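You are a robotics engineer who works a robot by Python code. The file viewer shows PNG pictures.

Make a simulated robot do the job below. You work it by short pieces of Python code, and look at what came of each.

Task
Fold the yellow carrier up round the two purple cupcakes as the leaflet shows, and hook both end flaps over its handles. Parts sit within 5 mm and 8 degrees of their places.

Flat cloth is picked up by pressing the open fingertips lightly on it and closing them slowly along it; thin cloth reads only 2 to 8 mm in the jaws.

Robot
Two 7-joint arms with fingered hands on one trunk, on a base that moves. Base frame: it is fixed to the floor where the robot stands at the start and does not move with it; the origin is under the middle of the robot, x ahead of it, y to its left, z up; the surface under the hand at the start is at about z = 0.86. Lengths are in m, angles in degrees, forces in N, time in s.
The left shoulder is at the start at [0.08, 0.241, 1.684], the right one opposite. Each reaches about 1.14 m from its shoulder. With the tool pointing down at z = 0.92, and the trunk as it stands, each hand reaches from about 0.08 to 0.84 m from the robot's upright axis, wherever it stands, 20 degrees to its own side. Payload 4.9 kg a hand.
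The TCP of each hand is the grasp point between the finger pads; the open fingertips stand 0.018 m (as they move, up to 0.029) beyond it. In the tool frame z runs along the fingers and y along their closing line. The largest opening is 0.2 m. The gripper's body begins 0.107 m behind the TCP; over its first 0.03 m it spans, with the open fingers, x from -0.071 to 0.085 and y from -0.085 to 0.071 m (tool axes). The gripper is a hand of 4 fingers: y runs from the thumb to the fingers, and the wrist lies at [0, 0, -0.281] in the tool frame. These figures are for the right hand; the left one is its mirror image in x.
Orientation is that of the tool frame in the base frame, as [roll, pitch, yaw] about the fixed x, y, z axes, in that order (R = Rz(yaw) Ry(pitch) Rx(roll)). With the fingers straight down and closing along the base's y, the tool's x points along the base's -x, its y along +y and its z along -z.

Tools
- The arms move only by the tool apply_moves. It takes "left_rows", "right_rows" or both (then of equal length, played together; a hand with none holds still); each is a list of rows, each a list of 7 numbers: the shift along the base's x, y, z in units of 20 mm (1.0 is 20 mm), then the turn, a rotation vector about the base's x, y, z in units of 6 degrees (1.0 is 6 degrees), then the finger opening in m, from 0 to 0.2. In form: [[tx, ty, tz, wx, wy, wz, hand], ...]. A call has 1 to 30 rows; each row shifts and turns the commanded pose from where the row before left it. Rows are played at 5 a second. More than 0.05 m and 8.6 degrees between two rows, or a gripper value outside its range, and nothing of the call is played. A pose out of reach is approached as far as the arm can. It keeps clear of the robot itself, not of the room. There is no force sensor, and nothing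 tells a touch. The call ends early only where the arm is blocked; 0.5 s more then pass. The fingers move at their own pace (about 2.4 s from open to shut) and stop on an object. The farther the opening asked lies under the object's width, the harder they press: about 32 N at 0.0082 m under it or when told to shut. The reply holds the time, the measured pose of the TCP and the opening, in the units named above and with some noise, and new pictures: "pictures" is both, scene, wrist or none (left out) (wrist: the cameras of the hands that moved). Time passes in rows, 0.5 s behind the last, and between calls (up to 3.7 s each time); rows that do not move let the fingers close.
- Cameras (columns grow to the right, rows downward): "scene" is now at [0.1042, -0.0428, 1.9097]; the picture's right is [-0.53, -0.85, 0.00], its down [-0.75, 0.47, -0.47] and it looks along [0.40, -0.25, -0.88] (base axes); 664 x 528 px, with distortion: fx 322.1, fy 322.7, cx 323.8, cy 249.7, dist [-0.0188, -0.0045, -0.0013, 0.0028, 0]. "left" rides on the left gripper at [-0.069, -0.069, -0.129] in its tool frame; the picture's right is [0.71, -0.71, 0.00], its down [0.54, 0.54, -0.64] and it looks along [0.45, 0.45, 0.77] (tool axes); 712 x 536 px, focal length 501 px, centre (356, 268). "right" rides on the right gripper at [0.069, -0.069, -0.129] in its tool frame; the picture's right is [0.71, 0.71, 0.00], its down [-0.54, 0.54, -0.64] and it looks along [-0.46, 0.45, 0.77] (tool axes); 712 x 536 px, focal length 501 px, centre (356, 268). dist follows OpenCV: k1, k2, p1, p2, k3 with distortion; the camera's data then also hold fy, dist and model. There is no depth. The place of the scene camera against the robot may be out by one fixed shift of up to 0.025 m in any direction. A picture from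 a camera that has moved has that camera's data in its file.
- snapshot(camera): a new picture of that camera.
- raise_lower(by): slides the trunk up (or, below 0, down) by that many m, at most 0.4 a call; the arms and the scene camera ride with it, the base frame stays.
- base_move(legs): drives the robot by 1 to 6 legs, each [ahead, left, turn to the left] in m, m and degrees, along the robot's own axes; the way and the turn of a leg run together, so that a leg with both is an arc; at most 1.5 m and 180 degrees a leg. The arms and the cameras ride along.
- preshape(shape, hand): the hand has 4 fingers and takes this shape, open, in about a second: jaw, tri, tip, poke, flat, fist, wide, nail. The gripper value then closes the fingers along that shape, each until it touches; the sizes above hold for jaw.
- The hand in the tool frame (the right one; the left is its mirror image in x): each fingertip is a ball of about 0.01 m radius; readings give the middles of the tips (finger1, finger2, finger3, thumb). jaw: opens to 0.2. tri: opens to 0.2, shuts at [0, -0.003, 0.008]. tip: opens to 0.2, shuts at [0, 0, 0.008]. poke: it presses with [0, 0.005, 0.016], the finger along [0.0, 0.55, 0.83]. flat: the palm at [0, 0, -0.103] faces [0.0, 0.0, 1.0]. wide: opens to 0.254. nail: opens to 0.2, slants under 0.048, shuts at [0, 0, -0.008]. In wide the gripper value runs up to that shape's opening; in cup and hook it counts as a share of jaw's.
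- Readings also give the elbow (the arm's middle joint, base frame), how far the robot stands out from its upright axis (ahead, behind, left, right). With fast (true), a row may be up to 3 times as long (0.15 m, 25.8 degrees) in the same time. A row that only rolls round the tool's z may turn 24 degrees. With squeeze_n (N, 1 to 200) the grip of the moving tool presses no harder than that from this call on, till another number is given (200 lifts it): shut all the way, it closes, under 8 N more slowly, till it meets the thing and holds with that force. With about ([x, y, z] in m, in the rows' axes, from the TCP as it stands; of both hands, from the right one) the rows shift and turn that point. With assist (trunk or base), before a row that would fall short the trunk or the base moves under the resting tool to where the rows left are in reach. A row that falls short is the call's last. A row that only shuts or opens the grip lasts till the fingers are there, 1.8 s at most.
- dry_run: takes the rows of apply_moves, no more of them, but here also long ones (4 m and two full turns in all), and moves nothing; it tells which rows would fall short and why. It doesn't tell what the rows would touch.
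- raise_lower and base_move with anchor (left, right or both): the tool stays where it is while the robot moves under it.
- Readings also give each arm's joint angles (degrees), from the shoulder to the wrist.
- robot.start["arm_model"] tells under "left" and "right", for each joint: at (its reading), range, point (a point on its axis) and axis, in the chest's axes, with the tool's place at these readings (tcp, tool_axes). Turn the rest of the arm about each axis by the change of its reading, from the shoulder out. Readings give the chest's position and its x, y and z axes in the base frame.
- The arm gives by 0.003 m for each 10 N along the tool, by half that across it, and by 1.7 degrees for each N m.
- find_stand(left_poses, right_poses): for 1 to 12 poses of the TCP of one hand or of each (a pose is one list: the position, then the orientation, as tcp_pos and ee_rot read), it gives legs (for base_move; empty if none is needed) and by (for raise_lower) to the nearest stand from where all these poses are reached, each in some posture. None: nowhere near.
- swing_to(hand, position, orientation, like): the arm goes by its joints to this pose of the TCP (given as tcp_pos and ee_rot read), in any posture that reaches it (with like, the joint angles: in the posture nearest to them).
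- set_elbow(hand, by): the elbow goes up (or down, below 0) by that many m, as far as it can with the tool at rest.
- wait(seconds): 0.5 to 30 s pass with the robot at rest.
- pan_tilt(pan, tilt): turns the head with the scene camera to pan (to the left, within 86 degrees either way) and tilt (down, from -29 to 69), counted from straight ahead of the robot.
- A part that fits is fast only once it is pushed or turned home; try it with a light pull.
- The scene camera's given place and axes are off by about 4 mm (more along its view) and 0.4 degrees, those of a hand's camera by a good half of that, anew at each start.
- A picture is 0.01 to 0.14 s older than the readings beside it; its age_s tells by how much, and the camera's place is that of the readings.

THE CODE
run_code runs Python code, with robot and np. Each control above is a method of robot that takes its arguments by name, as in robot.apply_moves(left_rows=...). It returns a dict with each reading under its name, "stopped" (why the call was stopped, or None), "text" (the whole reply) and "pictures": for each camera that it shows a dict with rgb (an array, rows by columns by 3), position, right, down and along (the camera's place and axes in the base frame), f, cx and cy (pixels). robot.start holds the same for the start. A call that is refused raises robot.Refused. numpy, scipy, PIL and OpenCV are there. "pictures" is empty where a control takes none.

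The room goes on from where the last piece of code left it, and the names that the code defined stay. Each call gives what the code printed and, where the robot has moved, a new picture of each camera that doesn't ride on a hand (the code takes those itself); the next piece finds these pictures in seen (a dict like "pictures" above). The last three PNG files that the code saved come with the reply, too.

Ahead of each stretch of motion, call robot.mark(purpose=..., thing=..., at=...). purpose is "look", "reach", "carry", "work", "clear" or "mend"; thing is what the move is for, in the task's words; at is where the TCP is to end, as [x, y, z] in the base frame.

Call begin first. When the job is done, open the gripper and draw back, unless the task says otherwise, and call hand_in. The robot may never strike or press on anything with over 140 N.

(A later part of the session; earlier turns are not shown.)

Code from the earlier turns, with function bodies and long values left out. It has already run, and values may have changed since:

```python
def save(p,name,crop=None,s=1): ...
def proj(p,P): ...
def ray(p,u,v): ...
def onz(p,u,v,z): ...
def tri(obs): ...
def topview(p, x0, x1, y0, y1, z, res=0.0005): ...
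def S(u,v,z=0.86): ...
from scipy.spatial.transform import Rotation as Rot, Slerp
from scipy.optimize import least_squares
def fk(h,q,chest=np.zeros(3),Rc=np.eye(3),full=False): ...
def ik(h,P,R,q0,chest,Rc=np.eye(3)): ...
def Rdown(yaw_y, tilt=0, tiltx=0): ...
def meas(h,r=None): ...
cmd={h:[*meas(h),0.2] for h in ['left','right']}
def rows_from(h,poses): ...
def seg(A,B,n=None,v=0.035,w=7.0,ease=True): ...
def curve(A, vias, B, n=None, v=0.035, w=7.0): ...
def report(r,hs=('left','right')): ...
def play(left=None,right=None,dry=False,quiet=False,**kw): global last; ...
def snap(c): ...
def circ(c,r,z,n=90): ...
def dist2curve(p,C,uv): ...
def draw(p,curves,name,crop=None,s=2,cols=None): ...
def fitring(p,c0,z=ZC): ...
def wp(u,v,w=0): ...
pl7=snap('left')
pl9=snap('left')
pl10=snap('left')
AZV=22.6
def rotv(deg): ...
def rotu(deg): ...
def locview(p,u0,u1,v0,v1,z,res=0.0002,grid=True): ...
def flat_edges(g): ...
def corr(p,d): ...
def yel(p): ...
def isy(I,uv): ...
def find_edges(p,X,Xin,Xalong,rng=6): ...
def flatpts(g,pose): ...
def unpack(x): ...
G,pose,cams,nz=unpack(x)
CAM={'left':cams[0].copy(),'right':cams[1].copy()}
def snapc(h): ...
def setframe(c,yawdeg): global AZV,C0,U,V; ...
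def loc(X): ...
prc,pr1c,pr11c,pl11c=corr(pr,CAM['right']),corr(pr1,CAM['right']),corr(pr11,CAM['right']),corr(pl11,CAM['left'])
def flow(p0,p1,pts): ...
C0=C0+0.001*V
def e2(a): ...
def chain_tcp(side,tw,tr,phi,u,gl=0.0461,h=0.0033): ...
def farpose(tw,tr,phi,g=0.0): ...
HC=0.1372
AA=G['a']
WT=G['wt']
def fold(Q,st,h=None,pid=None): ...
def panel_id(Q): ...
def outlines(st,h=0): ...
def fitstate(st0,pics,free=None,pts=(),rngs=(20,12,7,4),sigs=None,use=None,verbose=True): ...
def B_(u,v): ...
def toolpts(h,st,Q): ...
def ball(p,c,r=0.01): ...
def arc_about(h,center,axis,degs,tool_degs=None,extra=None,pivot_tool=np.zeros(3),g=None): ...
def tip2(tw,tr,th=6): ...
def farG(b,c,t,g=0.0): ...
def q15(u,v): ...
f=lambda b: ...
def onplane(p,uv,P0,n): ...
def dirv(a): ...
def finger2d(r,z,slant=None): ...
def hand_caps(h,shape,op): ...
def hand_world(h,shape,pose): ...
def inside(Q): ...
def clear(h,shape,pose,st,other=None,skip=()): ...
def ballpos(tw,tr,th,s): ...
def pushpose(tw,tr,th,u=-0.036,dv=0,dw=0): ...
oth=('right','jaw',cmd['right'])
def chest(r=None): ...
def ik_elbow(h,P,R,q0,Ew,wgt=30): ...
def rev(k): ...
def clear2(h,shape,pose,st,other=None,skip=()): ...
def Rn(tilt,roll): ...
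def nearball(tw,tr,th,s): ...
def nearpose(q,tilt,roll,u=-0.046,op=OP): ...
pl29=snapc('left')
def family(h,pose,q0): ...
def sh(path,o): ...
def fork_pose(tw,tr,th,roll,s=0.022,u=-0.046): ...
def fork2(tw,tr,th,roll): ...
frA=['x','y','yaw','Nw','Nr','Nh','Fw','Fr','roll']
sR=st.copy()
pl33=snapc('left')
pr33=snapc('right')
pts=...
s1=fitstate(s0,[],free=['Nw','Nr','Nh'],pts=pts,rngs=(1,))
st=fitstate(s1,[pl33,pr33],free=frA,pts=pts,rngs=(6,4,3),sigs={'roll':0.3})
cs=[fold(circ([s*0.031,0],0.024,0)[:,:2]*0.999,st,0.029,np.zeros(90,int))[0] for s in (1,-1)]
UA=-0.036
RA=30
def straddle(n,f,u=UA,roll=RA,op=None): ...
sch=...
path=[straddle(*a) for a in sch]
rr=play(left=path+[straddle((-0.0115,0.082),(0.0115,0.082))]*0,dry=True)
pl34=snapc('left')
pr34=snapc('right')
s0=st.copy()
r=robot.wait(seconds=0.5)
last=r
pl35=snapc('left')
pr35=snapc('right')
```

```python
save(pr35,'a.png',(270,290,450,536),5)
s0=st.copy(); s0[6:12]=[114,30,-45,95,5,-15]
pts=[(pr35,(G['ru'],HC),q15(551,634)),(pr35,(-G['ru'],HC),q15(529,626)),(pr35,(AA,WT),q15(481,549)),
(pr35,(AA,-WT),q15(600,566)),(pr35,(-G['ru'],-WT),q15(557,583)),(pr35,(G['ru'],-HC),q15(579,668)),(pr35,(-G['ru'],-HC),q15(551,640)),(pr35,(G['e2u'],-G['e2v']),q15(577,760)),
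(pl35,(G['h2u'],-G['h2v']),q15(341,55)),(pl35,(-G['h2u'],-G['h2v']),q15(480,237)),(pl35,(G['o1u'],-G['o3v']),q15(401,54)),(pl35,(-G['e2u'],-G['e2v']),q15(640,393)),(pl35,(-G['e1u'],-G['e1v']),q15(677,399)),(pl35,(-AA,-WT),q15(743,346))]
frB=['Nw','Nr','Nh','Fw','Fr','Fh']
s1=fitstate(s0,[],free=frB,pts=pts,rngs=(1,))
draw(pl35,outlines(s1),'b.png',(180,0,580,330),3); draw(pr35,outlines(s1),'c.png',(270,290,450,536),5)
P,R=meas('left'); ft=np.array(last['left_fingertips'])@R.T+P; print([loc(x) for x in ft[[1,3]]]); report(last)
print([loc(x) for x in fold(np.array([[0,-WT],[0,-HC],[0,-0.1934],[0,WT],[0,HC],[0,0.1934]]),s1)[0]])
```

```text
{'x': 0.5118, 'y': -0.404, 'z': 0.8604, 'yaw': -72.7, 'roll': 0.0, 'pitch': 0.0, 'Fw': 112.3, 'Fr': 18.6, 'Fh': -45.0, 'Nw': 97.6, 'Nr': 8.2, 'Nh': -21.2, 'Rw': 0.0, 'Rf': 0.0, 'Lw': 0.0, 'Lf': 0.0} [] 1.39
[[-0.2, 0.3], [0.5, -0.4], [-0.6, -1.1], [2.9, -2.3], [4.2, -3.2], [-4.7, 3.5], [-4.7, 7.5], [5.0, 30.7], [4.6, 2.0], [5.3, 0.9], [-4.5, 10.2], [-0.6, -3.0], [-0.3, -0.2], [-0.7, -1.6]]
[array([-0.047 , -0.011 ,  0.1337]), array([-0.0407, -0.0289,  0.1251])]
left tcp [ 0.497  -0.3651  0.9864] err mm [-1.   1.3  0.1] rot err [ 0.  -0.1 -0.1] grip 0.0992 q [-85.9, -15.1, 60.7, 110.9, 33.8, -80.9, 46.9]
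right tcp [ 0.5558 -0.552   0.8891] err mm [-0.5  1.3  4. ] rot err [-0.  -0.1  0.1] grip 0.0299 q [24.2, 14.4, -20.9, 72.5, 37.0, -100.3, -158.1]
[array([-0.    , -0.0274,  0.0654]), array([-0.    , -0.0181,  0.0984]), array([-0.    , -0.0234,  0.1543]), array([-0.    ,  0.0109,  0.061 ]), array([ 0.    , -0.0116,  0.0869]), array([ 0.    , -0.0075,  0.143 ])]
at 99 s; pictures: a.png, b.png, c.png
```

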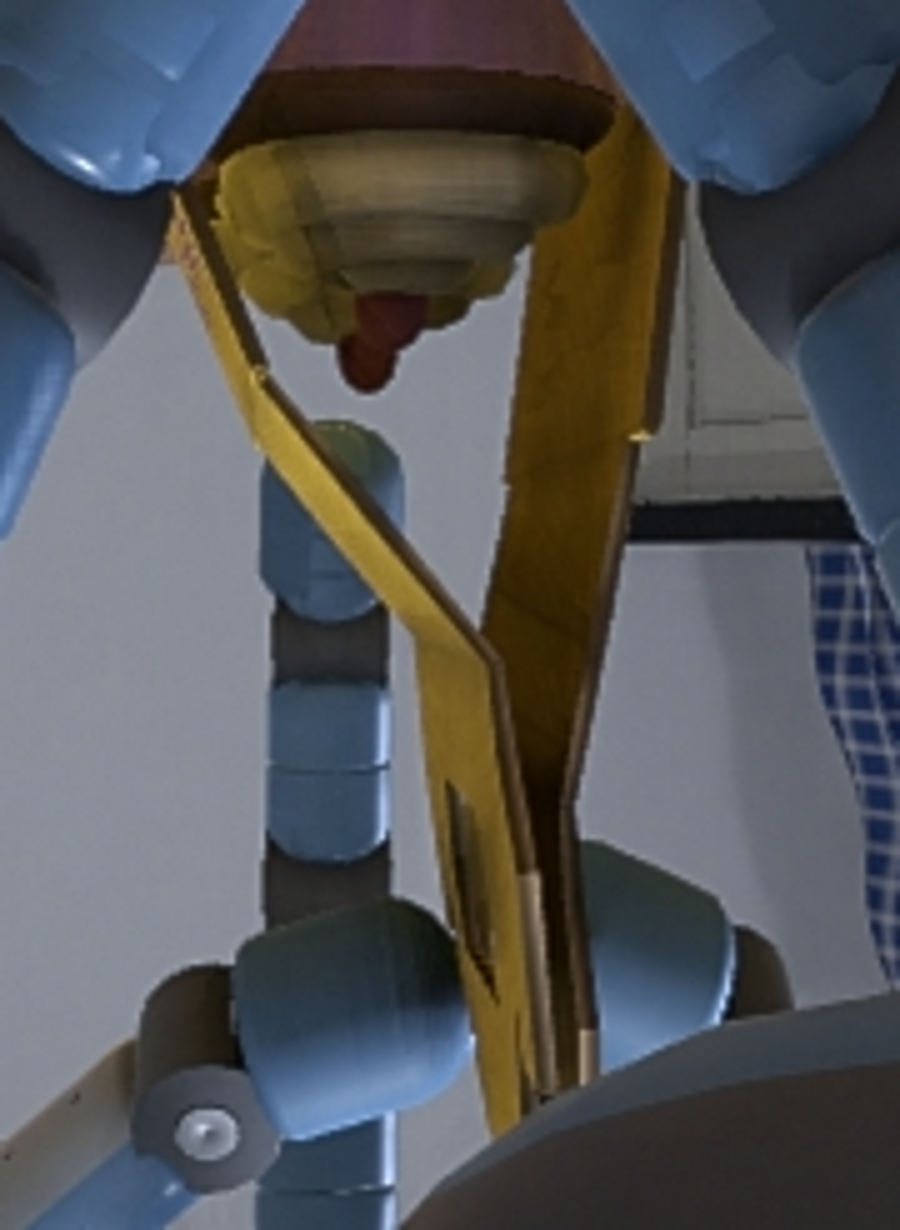

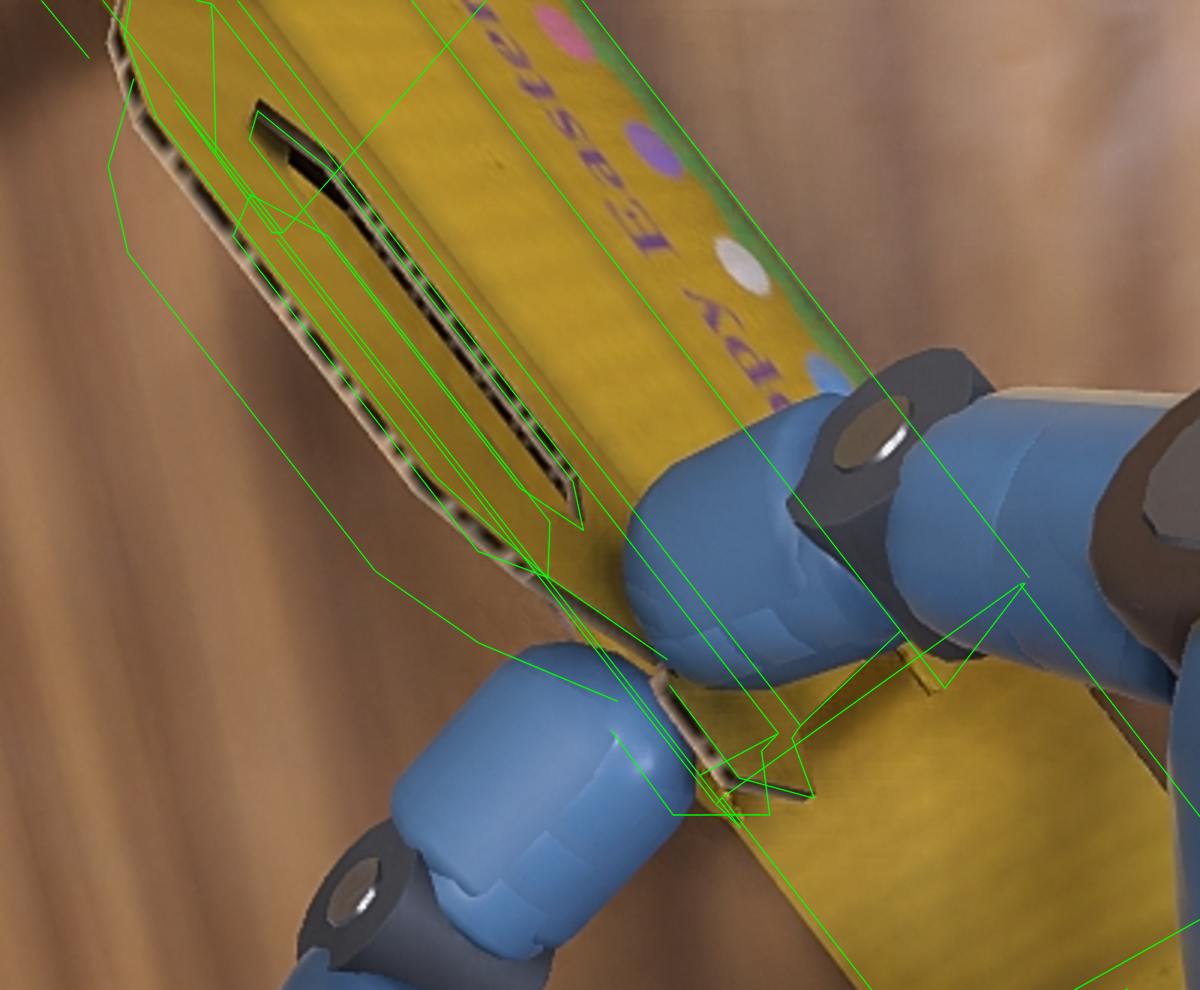

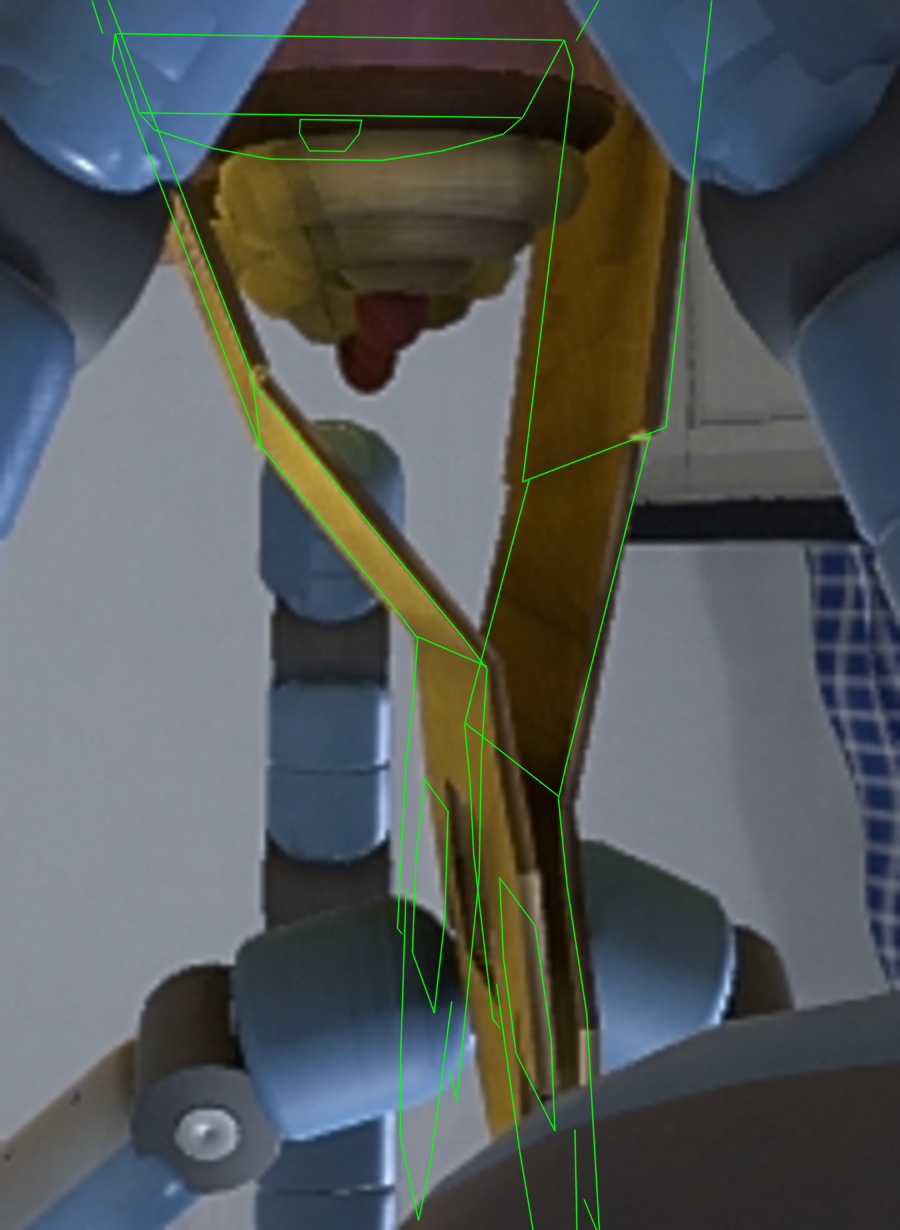

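```python
robot.mark(purpose='mend',thing='both handles of the yellow carrier',at=wp(-0.04,-0.016,0.126).tolist())
p1=straddle((-0.111,0.117),(0.079,0.123))
path=[(cmd['left'][0],cmd['left'][1],p1[2])]*2+[(p,R,p1[2]) for p,R,g in seg(cmd['left'],p1,n=5)]
r=play(left=path); print(r['left_fingertips'])
r=robot.wait(seconds=0.5); last=r; print(r['left_fingertips'],r['left_grip_width'])
pl36=snapc('left'); pr36=snapc('right')
s0=st.copy(); s0[6:12]=[71,22,-10,60,10,-3]
draw(pl36,outlines(s0),'b.png',None,1.5); draw(pr36,outlines(s0),'c.png',None,1.5)
```

```text
left tcp [ 0.4849 -0.3683  0.9884] err mm [0.5 2.3 1.1] rot err [-0.1  0.   0.1] grip 0.1832 q [-85.4, -18.5, 56.4, 113.3, 33.1, -77.7, 50.7]
[[-0.1455, 0.0, -0.0131], [-0.0002, 0.0937, 0.009], [0.1449, 0.0004, -0.0127], [-0.0001, -0.11, 0.0074]]
[[-0.1455, 0.0, -0.0131], [-0.0002, 0.0937, 0.009], [0.1463, 0.0001, -0.0134], [0.0004, -0.103, 0.0088]] 0.1778
at 103 s; pictures: scene, b.png, c.png
```

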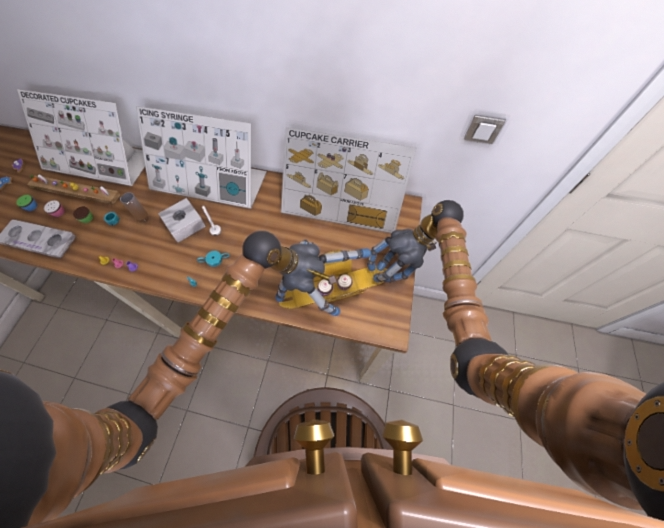

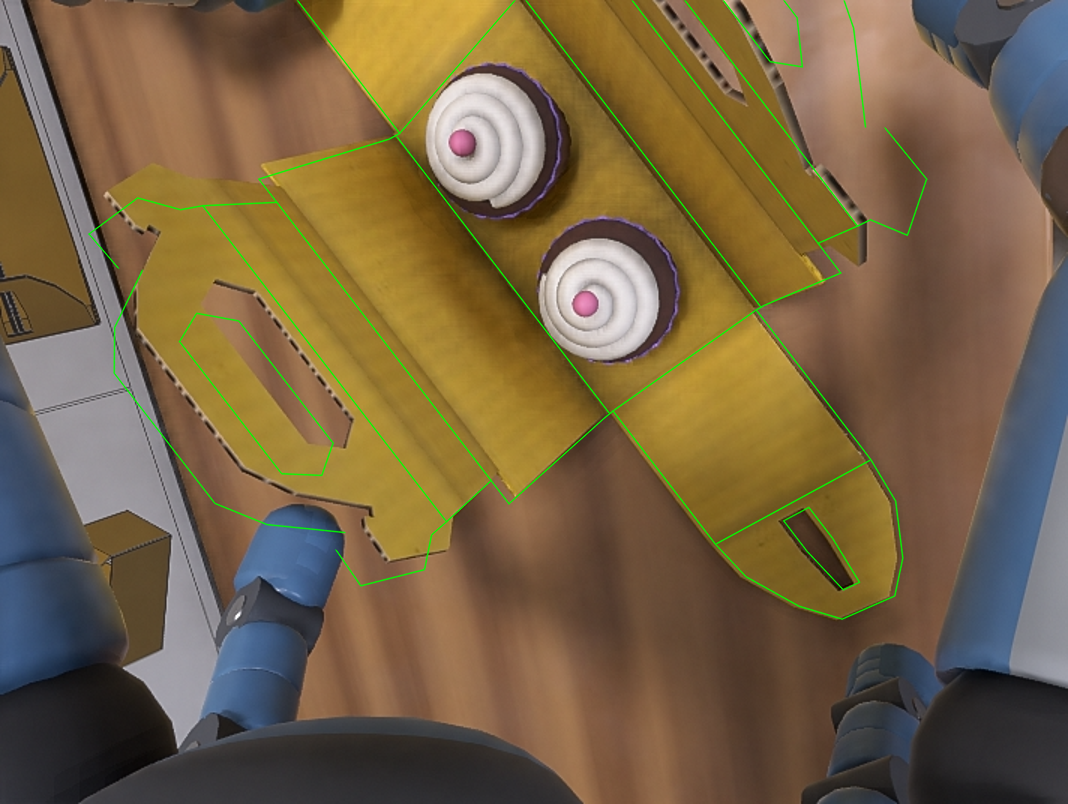

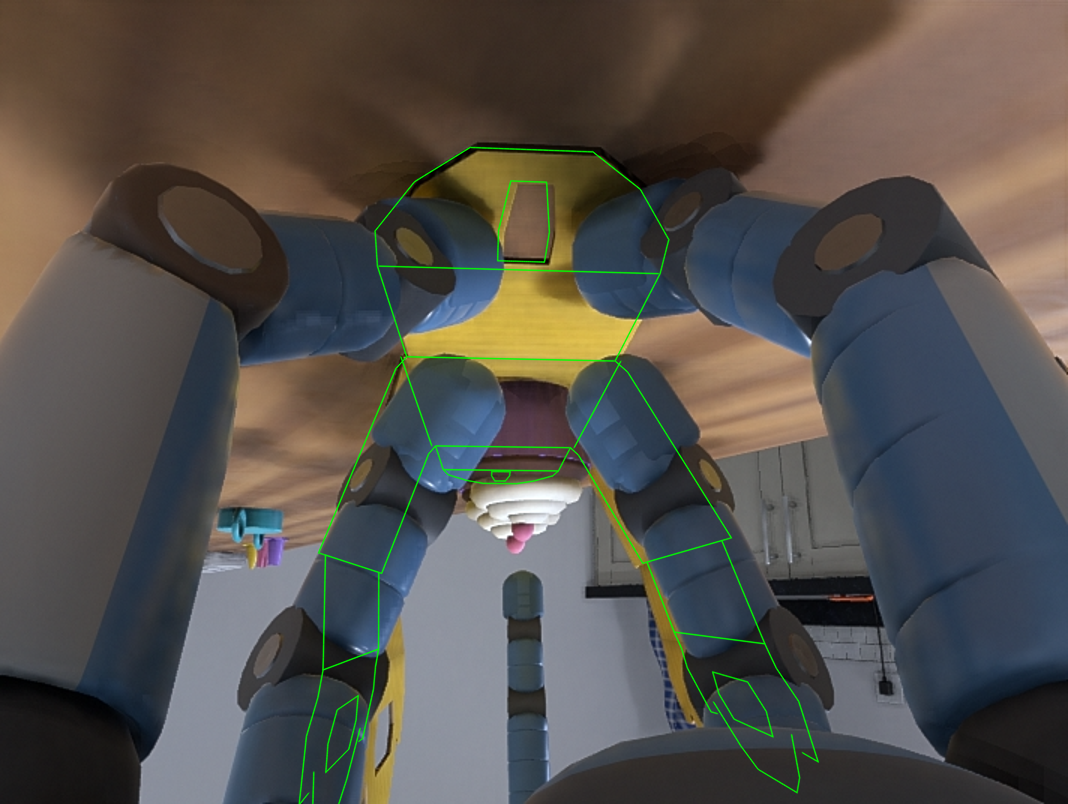

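```python
s0=st.copy(); s0[6:12]=[78,22,-15,68,10,-5]
pts=[(pl36,(G['e2u'],G['e2v']),q15(106,194)),(pl36,(G['e1u'],G['e1v']),q15(155,164)),(pl36,(AA,WT),q15(261,165)),(pl36,(-AA,WT),q15(515,494)),(pl36,(-G['e2u'],G['e2v']),q15(387,559)),(pl36,(G['o1u'],G['o1v']),q15(255,293)),(pl36,(-G['o1u'],G['o3v']),q15(310,444)),(pl36,(-G['h2u'],G['h2v']),q15(243,468)),
(pl36,(-G['e2u'],-G['e2v']),q15(865,219)),(pl36,(-G['e1u'],-G['e1v']),q15(863,262)),(pl36,(-AA,-WT),q15(824,280)),(pl36,(-G['nu'],-G['nv']),q15(810,168)),(pl36,(-G['o2u'],-G['o2v']),q15(744,103))]
frA=['x','y','yaw','Nw','Nr','Nh','Fw','Fr','Fh','roll']
s1=fitstate(s0,[],free=frB,pts=pts,rngs=(1,))
st=fitstate(s1,[pl36],free=frA,pts=pts,rngs=(6,4,3),sigs={'roll':0.3})
print([loc(x) for x in fold(np.array([[0,-WT],[0,-HC],[0,-0.1934],[0,WT],[0,HC],[0,0.1934]]),st)[0]])
def inbase(X,st):
    R=Rot.from_euler('ZXY',st[3:6],degrees=True).as_matrix(); return (X-st[:3])@R
for uvl,uvr in [((462,143),(523,532)),((585,304),(515,545))]:
    X,e=tri([(pl36,*q15(*uvl)),(pr36,*q15(*uvr))]); print('cherry',inbase(X,st),e, inbase(onz(pl36,*q15(*uvl),0.8604+0.0505),st))
cs=[fold(circ([s*0.031,0],r_,0)[:,:2]*0.999,st,h_,np.zeros(90,int))[0] for s in (1,-1) for r_,h_ in ((0.024,0.027),(0.0206,0.00075))]
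draw(pl36,outlines(st)+cs,'b.png',(250,0,520,300),4); save(pl36,'a.png',(250,0,520,300),4)
```

```text
{'x': 0.5118, 'y': -0.404, 'z': 0.8604, 'yaw': -72.7, 'roll': 0.0, 'pitch': 0.0, 'Fw': 76.7, 'Fr': 24.1, 'Fh': -11.3, 'Nw': 64.0, 'Nr': 12.9, 'Nh': -4.4, 'Rw': 0.0, 'Rf': 0.0, 'Lw': 0.0, 'Lf': 0.0} [] 1.39
[[1.4, 0.7], [-0.7, 1.4], [2.3, 0.6], [2.8, 1.8], [3.6, 2.8], [2.2, 0.8], [-0.7, 1.7], [2.1, 1.7], [0.6, 3.3], [-0.1, 3.7], [1.6, 2.1], [0.6, 0.4], [5.8, 1.6]]
{'x': 0.5132, 'y': -0.4046, 'z': 0.8604, 'yaw': -72.9, 'roll': -0.1, 'pitch': 0.0, 'Fw': 77.0, 'Fr': 24.4, 'Fh': -11.9, 'Nw': 62.8, 'Nr': 12.2, 'Nh': -0.9, 'Rw': 0.0, 'Rf': 0.0, 'Lw': 0.0, 'Lf': 0.0} [331] 0.22
[[-0.8, -0.7], [-2.6, 0.1], [0.2, -0.0], [-0.1, 1.1], [0.6, 1.4], [-0.0, -0.4], [-3.4, 0.4], [-0.8, 0.2], [-2.1, 1.7], [-0.7, 1.0], [-0.0, 0.8], [-1.1, -1.6], [4.8, -0.7]]
[array([ 0.0008, -0.0654,  0.0587]), array([ 0.0007, -0.0742,  0.0919]), array([ 0.0007, -0.0894,  0.146 ]), array([0.0011, 0.0525, 0.0641]), array([0.0011, 0.0458, 0.0978]), array([0.0011, 0.0464, 0.154 ])]
cherry [ 0.0295 -0.0066  0.0522] [array([ 0.9, -0.9]), array([-1. ,  0.4])] [ 0.0301 -0.0053  0.0505]
cherry [-0.034  -0.0062  0.0518] [array([ 0.7, -0.6]), array([-0.6,  0.2])] [-0.034  -0.0053  0.0505]
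at 103 s; pictures: b.png, a.png
```

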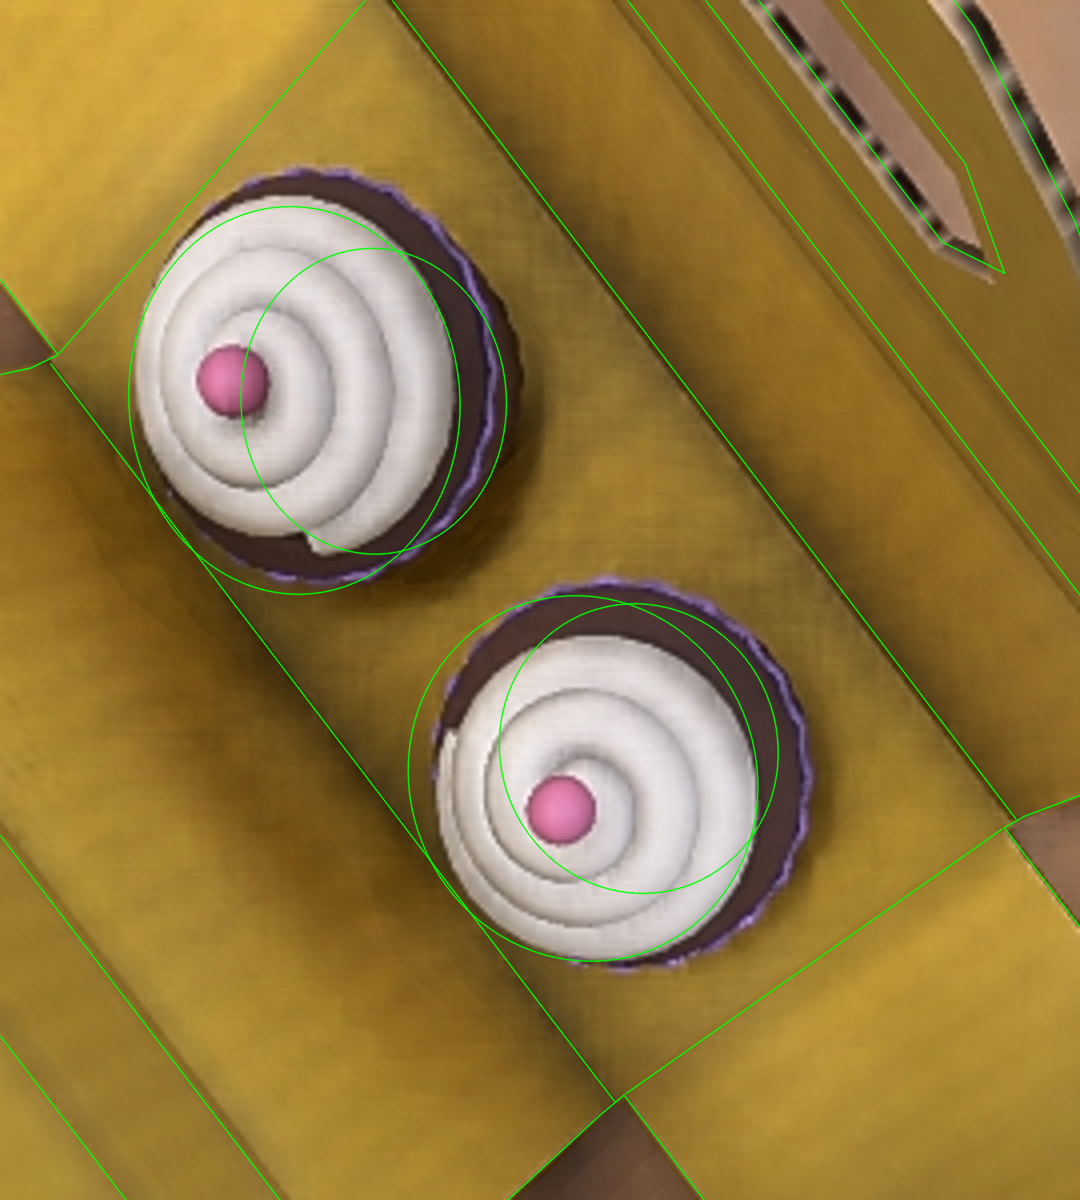

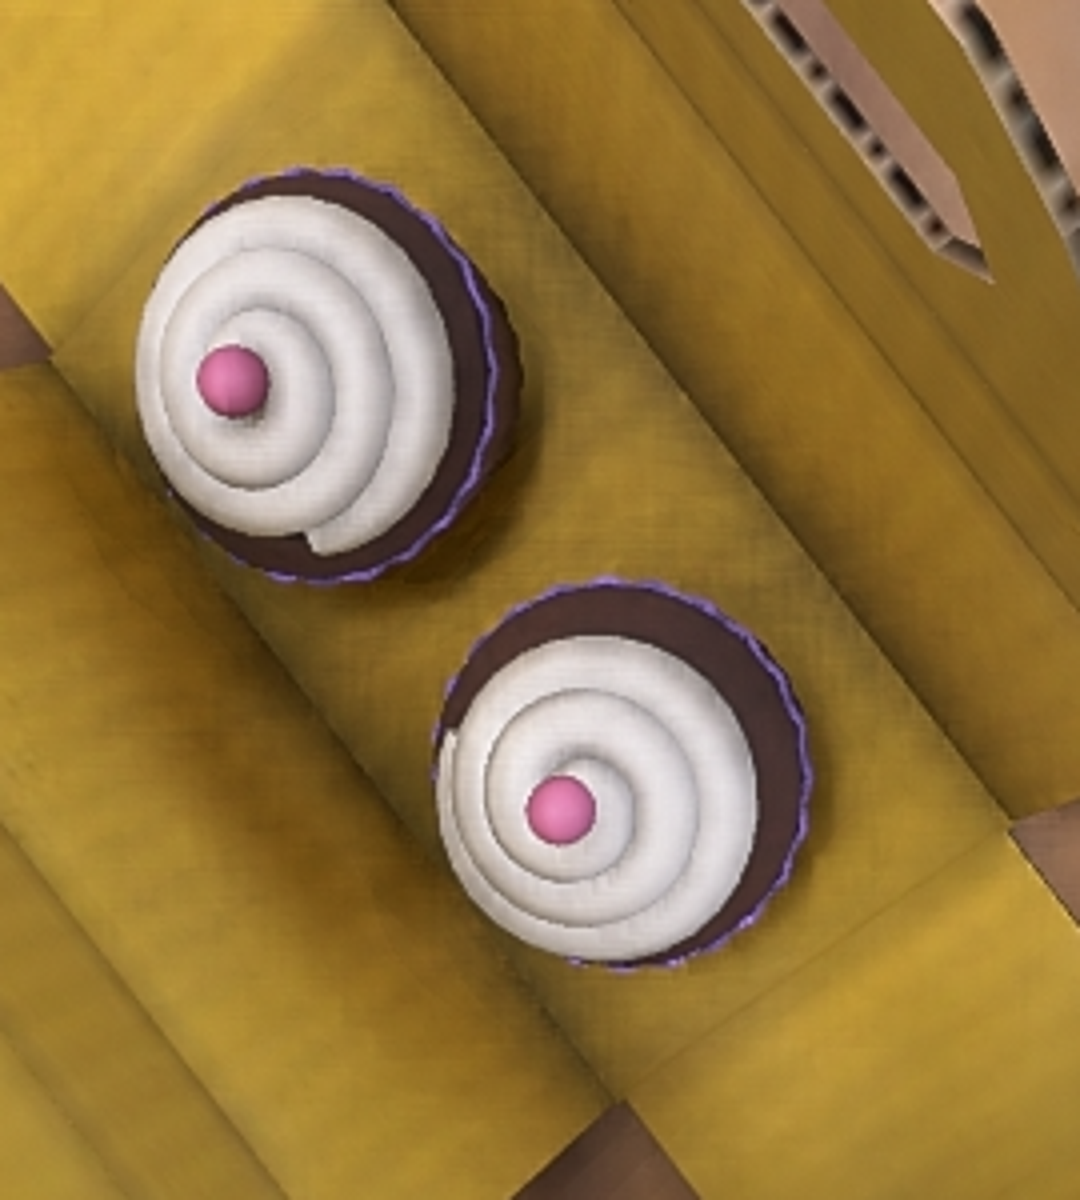

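```python
def purple(p):
    I=p['rgb'].astype(float); return (I[...,2]>I[...,1]*1.25+8)&(I[...,2]>I[...,0]*1.02)&(I[...,0]>I[...,1]*1.05)&(I[...,2]>70)
def rimfit(p,st,sg,h,c0=(0,0),r0=0.0243,tol=0.003):
    m=purple(p); vv,uu=np.nonzero(m)
    R=Rot.from_euler('ZXY',st[3:6],degrees=True).as_matrix()
    X=np.array([onz(p,u,v,st[2]+h) for u,v in zip(uu,vv)]); L=((X-st[:3])@R)[:,:2]-[sg*0.031,0]
    c=np.array(c0,float); r=r0
    for t in (tol,0.0015,0.001):
        k=abs(np.linalg.norm(L-c,axis=1)-r)<t
        s=least_squares(lambda x:np.linalg.norm(L[k]-x[:2],axis=1)-x[2],[*c,r],loss='soft_l1',f_scale=0.0003); c,r=s.x[:2],s.x[2]
    return (np.r_[c,r]*1000).round(1),int(k.sum())
st33=st.copy(); st33[:4]=[0.5117,-0.4039,0.8604,-72.6]
st29=st.copy(); st29[:4]=[0.4969,-0.4088,0.8604,-68.1]
st0=st.copy(); st0[:4]=[0.5166,-0.409,0.8604,-67.386]
for h in (0.024,0.027,0.030):
    print(h)
    print(' now',rimfit(pl36,st,1,h,(-0.001,-0.004)),rimfit(pl36,st,-1,h,(-0.002,-0.004)))
    print(' 33 ',rimfit(pl33,st33,1,h,(-0.001,-0.002)),rimfit(pl33,st33,-1,h,(-0.002,-0.002)))
    print(' 29 ',rimfit(pl29,st29,-1,h,(-0.001,-0.001)))
    print(' 9  ',rimfit(corr(pl9,CAM['left']),st0,1,h),'10',rimfit(corr(pl10,CAM['left']),st0,1,h),rimfit(corr(pl10,CAM['left']),st0,-1,h),'7',rimfit(corr(pl7,CAM['left']),st0,1,h))
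cs=[circ(wp(0,0)[:2]*0+fold(np.array([[0.031,-0.001]]),st0)[0][0][:2],r_,0.8604+h_) for r_,h_ in ((0.0243,0.027),(0.0178,0.0))]
draw(pr11c,cs,'a.png',(310,280,430,410),8)
```

```text
0.024
 now (array([ 0.5, -3.6, 25.1]), 243) (array([-2.6, -3.7, 25. ]), 218)
 33  (array([ 0.1, -0.7, 24.9]), 194) (array([-2.7, -0.1, 24.7]), 171)
 29  (array([-3.9,  0.1, 25.2]), 154)
 9   (array([-2.2, -0.8, 25.5]), 71) 10 (array([-1.6, -0.9, 25.9]), 258) (array([-6.4,  3.5, 29. ]), 69) 7 (array([-4.7, -0.9, 26.1]), 261)
0.027
 now (array([-0.4, -4.7, 24.8]), 243) (array([-2.8, -4.7, 24.7]), 218)
 33  (array([-0.6, -1.8, 24.6]), 194) (array([-2.8, -1.3, 24.5]), 171)
 29  (array([-3.2, -0.6, 24.9]), 154)
 9   (array([-1.6, -0.8, 25.1]), 71) 10 (array([-0.7, -0.9, 25.3]), 258) (array([-3.5,  1.1, 26. ]), 75) 7 (array([-2.4, -0.9, 25.5]), 261)
0.03
 now (array([-1.4, -5.8, 24.5]), 243) (array([-3. , -5.8, 24.4]), 218)
 33  (array([-1.4, -3. , 24.3]), 194) (array([-2.9, -2.4, 24.2]), 171)
 29  (array([-2.4, -1.2, 24.7]), 154)
 9   (array([-0.9, -0.8, 24.7]), 71) 10 (array([ 0.1, -0.8, 24.7]), 258) (array([-1.2,  1. , 25.4]), 75) 7 (array([-0.1, -1. , 25. ]), 261)
at 103 s; pictures: a.png
```

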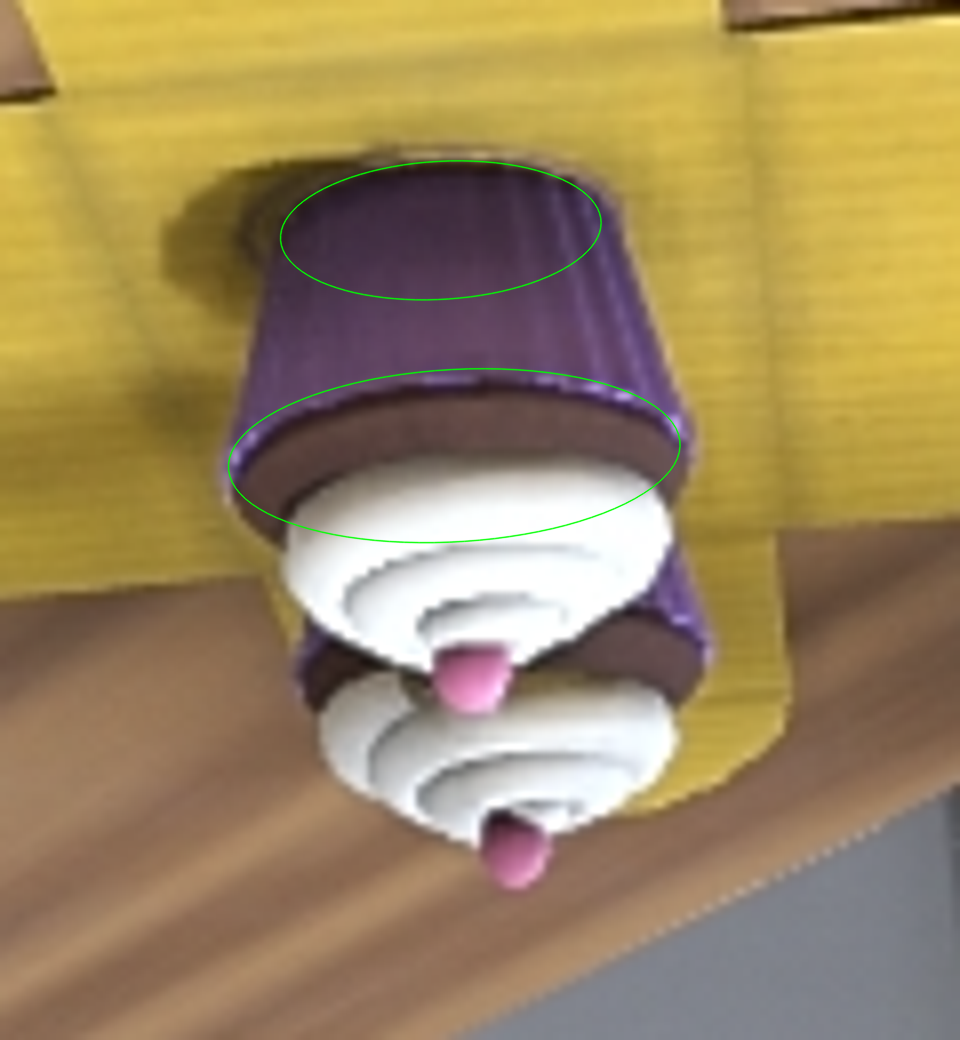

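```python
setframe([0.5128,-0.4044,0.8604],-72.85); Rg=Rdown(AZV); st[:6]=[*C0,-72.85,0,0]
errL=np.array([0.0,0.0018,0.0006])
pa=straddle((-0.100,0.1185),(0.064,0.1215))
path=[(p-errL,R,g) for p,R,g in seg(cmd['left'],pa,n=3)]; path=[(p,R,pa[2]) for p,R,g in path]
print(clear2('left','tip',pa,st,oth))
r=play(left=path,squeeze_n=1.5); print(r['left_fingertips'])
pb=straddle((-0.096,0.114),(0.064,0.114))
path=[(p,R,0.0) for p,R,g in seg(cmd['left'],(pb[0]-errL,pb[1],0),n=7)]
r=play(left=path,squeeze_n=1.5); print(r['left_fingertips'])
pl37=snapc('left'); pr37=snapc('right')
draw(pl37,outlines(st),'b.png',None,1.5); save(pr37,'c.png',(220,290,500,536),4)
```

```text
{'card': (5, 33, 'Nhandle'), 'cup': 80, 'leaf': 228, 'table': (56, 23), 'hand': (90, 3, 50)}
left tcp [ 0.4842 -0.3714  0.9874] err mm [0.5 1.9 0.7] rot err [-0.1 -0.   0.1] grip 0.1463 q [-85.6, -17.8, 56.7, 112.9, 33.1, -78.3, 50.6]
[[-0.1452, 0.0004, -0.0135], [0.0012, 0.0814, 0.0081], [0.1463, 0.0001, -0.0134], [0.0001, -0.0849, 0.0076]]
left tcp [ 0.4862 -0.3708  0.9809] err mm [0.5 1.9 0.2] rot err [-0.1 -0.   0. ] grip 0.1018 q [-85.5, -17.0, 57.7, 111.5, 34.1, -78.6, 49.3]
[[-0.1406, -0.0001, -0.0076], [0.0006, 0.059, 0.0077], [0.1463, 0.0001, -0.0134], [0.0005, -0.0626, 0.0079]]
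at 106 s; pictures: scene, b.png, c.png
```

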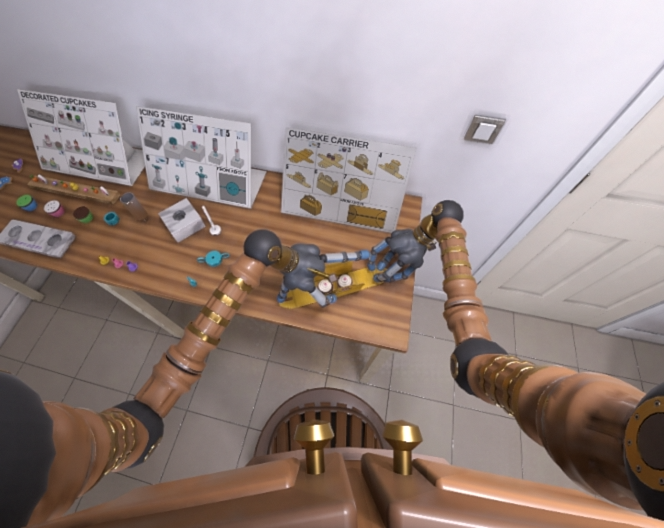

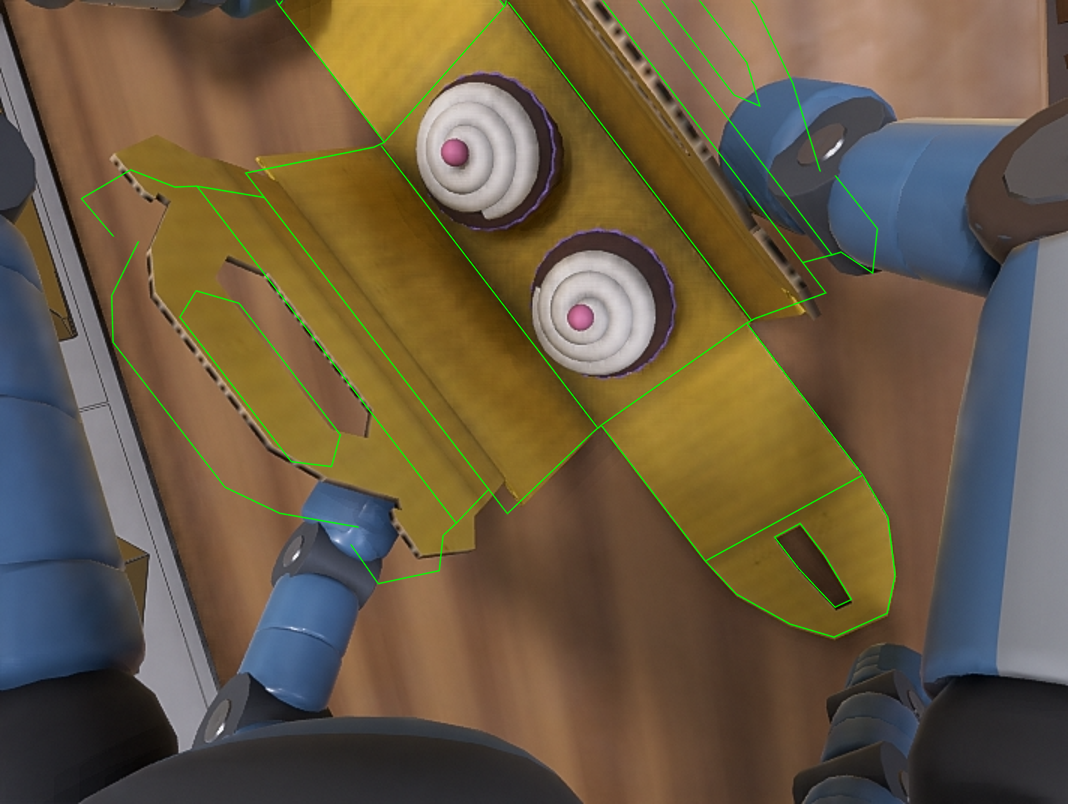

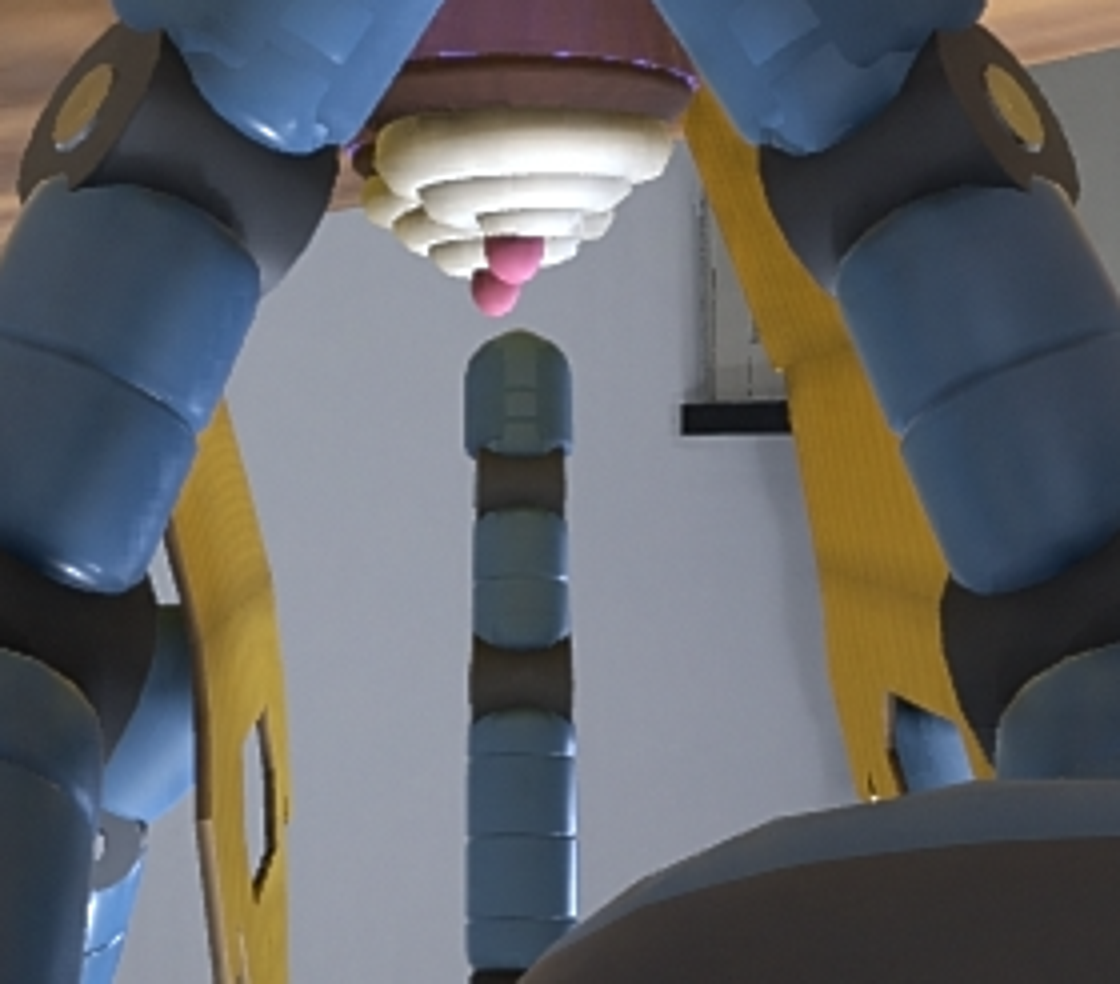

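```python
import inspect
pr=snapc('right'); pl=snapc('left'); ps=snap('scene')
save(pr,'r.png',(180,240,560,536),2.5); save(pl,'l.png',None,1.5); save(ps,'s.png',None,1.5)
print(st)
print({k:(np.round(loc(v[0]),4),v[2]) for k,v in cmd.items()})
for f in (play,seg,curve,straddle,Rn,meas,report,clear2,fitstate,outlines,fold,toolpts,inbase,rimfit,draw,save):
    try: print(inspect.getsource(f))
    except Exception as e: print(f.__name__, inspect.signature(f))
```

```text
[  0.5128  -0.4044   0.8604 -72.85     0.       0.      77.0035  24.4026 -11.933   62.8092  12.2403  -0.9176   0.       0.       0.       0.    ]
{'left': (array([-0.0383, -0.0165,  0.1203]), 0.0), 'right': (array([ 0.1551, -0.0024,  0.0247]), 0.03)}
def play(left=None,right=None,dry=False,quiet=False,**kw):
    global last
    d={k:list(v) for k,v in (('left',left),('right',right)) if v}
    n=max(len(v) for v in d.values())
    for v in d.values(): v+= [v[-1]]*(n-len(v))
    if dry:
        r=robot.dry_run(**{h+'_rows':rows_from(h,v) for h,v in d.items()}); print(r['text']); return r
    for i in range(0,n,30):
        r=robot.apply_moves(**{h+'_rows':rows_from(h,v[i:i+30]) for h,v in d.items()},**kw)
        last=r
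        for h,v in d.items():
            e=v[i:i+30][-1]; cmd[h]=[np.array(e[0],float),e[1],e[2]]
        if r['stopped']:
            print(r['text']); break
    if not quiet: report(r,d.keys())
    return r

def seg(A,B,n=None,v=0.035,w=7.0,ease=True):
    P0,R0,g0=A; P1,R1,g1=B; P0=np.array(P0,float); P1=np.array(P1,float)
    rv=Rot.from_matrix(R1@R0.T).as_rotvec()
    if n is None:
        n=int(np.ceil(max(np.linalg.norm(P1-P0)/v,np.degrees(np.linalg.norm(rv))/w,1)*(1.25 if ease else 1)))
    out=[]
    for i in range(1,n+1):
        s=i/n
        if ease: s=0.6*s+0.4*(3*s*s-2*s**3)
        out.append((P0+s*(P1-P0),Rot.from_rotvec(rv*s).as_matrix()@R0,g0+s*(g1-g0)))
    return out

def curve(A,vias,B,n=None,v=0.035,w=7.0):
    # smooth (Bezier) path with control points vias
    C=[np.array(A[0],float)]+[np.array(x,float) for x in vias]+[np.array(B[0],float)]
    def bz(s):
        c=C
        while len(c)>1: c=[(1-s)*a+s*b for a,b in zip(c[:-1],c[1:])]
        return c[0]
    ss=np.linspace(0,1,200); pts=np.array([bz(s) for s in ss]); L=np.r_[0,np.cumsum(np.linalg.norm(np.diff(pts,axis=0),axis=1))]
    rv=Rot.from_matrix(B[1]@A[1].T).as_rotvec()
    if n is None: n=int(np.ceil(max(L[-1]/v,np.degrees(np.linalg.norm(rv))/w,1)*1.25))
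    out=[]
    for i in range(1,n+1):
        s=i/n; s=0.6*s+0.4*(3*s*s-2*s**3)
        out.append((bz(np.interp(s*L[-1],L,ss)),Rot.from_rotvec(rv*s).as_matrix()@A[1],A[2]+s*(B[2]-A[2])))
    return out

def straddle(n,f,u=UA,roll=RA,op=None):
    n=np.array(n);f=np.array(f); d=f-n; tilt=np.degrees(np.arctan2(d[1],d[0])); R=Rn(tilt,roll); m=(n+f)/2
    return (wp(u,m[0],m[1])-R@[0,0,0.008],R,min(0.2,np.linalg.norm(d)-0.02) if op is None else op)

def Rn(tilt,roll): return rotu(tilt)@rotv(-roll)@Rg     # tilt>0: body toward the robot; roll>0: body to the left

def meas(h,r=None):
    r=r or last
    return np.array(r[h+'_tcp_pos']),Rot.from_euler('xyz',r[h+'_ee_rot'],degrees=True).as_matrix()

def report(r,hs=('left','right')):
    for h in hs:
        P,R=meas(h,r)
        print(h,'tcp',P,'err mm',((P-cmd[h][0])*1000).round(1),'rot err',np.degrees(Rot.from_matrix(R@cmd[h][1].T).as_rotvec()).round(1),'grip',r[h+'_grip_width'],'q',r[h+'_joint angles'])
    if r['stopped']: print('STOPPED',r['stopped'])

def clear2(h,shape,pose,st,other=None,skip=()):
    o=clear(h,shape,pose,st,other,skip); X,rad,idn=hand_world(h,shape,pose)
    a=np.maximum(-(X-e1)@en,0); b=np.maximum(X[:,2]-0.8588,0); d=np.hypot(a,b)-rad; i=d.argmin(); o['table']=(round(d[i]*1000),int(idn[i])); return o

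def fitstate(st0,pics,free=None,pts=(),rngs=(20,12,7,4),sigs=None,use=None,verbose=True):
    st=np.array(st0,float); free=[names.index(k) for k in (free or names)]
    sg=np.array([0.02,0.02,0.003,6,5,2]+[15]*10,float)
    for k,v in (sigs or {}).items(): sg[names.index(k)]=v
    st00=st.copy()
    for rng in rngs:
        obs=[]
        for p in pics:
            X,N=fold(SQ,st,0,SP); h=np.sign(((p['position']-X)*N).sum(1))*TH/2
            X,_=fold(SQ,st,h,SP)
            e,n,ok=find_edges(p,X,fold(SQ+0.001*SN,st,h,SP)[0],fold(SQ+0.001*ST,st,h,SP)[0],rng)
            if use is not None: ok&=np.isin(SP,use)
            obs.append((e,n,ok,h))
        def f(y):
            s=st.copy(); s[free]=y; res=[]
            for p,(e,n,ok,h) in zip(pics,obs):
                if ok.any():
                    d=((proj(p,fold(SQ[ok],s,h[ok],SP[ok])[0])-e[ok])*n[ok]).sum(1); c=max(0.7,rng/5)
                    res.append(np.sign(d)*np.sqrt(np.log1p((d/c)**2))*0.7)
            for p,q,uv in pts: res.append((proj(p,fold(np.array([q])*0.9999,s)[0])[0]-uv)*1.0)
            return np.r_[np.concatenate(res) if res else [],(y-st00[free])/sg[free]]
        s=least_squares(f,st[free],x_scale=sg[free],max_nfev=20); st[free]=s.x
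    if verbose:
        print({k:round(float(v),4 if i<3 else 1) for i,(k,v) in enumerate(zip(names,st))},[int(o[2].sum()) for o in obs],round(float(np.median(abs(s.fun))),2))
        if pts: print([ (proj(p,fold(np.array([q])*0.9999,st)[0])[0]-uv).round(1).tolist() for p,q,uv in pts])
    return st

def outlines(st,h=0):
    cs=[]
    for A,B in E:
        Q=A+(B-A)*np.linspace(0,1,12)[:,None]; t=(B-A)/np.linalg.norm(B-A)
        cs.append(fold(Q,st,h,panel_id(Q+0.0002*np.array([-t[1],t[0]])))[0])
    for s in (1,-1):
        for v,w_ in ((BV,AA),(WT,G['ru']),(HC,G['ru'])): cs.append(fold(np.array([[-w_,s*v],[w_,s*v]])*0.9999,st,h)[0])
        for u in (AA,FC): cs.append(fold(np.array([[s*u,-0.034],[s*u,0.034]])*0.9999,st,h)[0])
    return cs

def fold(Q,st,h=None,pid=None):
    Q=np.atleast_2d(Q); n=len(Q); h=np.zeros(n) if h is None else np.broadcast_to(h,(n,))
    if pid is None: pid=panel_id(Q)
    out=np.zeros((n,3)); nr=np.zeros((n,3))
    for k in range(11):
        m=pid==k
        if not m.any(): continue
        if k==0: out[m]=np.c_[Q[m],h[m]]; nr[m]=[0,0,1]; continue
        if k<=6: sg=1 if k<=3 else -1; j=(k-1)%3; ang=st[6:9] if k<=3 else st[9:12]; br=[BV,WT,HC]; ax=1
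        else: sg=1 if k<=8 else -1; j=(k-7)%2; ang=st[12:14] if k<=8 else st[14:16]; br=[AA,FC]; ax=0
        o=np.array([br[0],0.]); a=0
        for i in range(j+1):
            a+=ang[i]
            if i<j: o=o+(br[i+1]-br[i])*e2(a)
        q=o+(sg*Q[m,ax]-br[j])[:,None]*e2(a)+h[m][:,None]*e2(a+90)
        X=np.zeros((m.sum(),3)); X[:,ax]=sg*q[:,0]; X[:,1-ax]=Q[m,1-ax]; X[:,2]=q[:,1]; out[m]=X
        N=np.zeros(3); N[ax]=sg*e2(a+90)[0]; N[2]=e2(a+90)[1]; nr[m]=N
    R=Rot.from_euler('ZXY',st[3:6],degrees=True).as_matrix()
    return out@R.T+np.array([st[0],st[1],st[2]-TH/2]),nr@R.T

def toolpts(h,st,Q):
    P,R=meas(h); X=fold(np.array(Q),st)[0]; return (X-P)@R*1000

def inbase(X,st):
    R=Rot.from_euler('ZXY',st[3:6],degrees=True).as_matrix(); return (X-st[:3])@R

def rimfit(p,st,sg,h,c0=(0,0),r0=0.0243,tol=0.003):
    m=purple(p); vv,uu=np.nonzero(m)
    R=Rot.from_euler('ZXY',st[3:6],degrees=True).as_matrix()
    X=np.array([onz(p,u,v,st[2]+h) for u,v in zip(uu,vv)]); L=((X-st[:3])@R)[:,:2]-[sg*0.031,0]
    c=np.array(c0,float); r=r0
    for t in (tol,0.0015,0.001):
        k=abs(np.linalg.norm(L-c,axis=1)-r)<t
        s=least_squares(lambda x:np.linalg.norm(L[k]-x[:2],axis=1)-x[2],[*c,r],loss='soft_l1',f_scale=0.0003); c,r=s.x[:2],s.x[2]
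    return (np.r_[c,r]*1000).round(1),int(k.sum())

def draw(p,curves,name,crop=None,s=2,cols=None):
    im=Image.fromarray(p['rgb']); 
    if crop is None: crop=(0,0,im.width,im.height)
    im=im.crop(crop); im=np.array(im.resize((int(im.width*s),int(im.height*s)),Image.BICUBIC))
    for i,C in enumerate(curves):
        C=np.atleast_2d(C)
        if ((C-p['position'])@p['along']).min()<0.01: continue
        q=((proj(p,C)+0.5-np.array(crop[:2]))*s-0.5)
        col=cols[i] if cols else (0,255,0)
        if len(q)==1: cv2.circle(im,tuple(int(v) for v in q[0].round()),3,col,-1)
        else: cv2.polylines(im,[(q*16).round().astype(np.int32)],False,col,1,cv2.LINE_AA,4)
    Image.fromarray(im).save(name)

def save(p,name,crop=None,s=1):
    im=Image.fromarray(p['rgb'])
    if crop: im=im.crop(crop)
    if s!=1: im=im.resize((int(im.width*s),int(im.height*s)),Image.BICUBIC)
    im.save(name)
at 108 s; pictures: r.png, l.png, s.png
```

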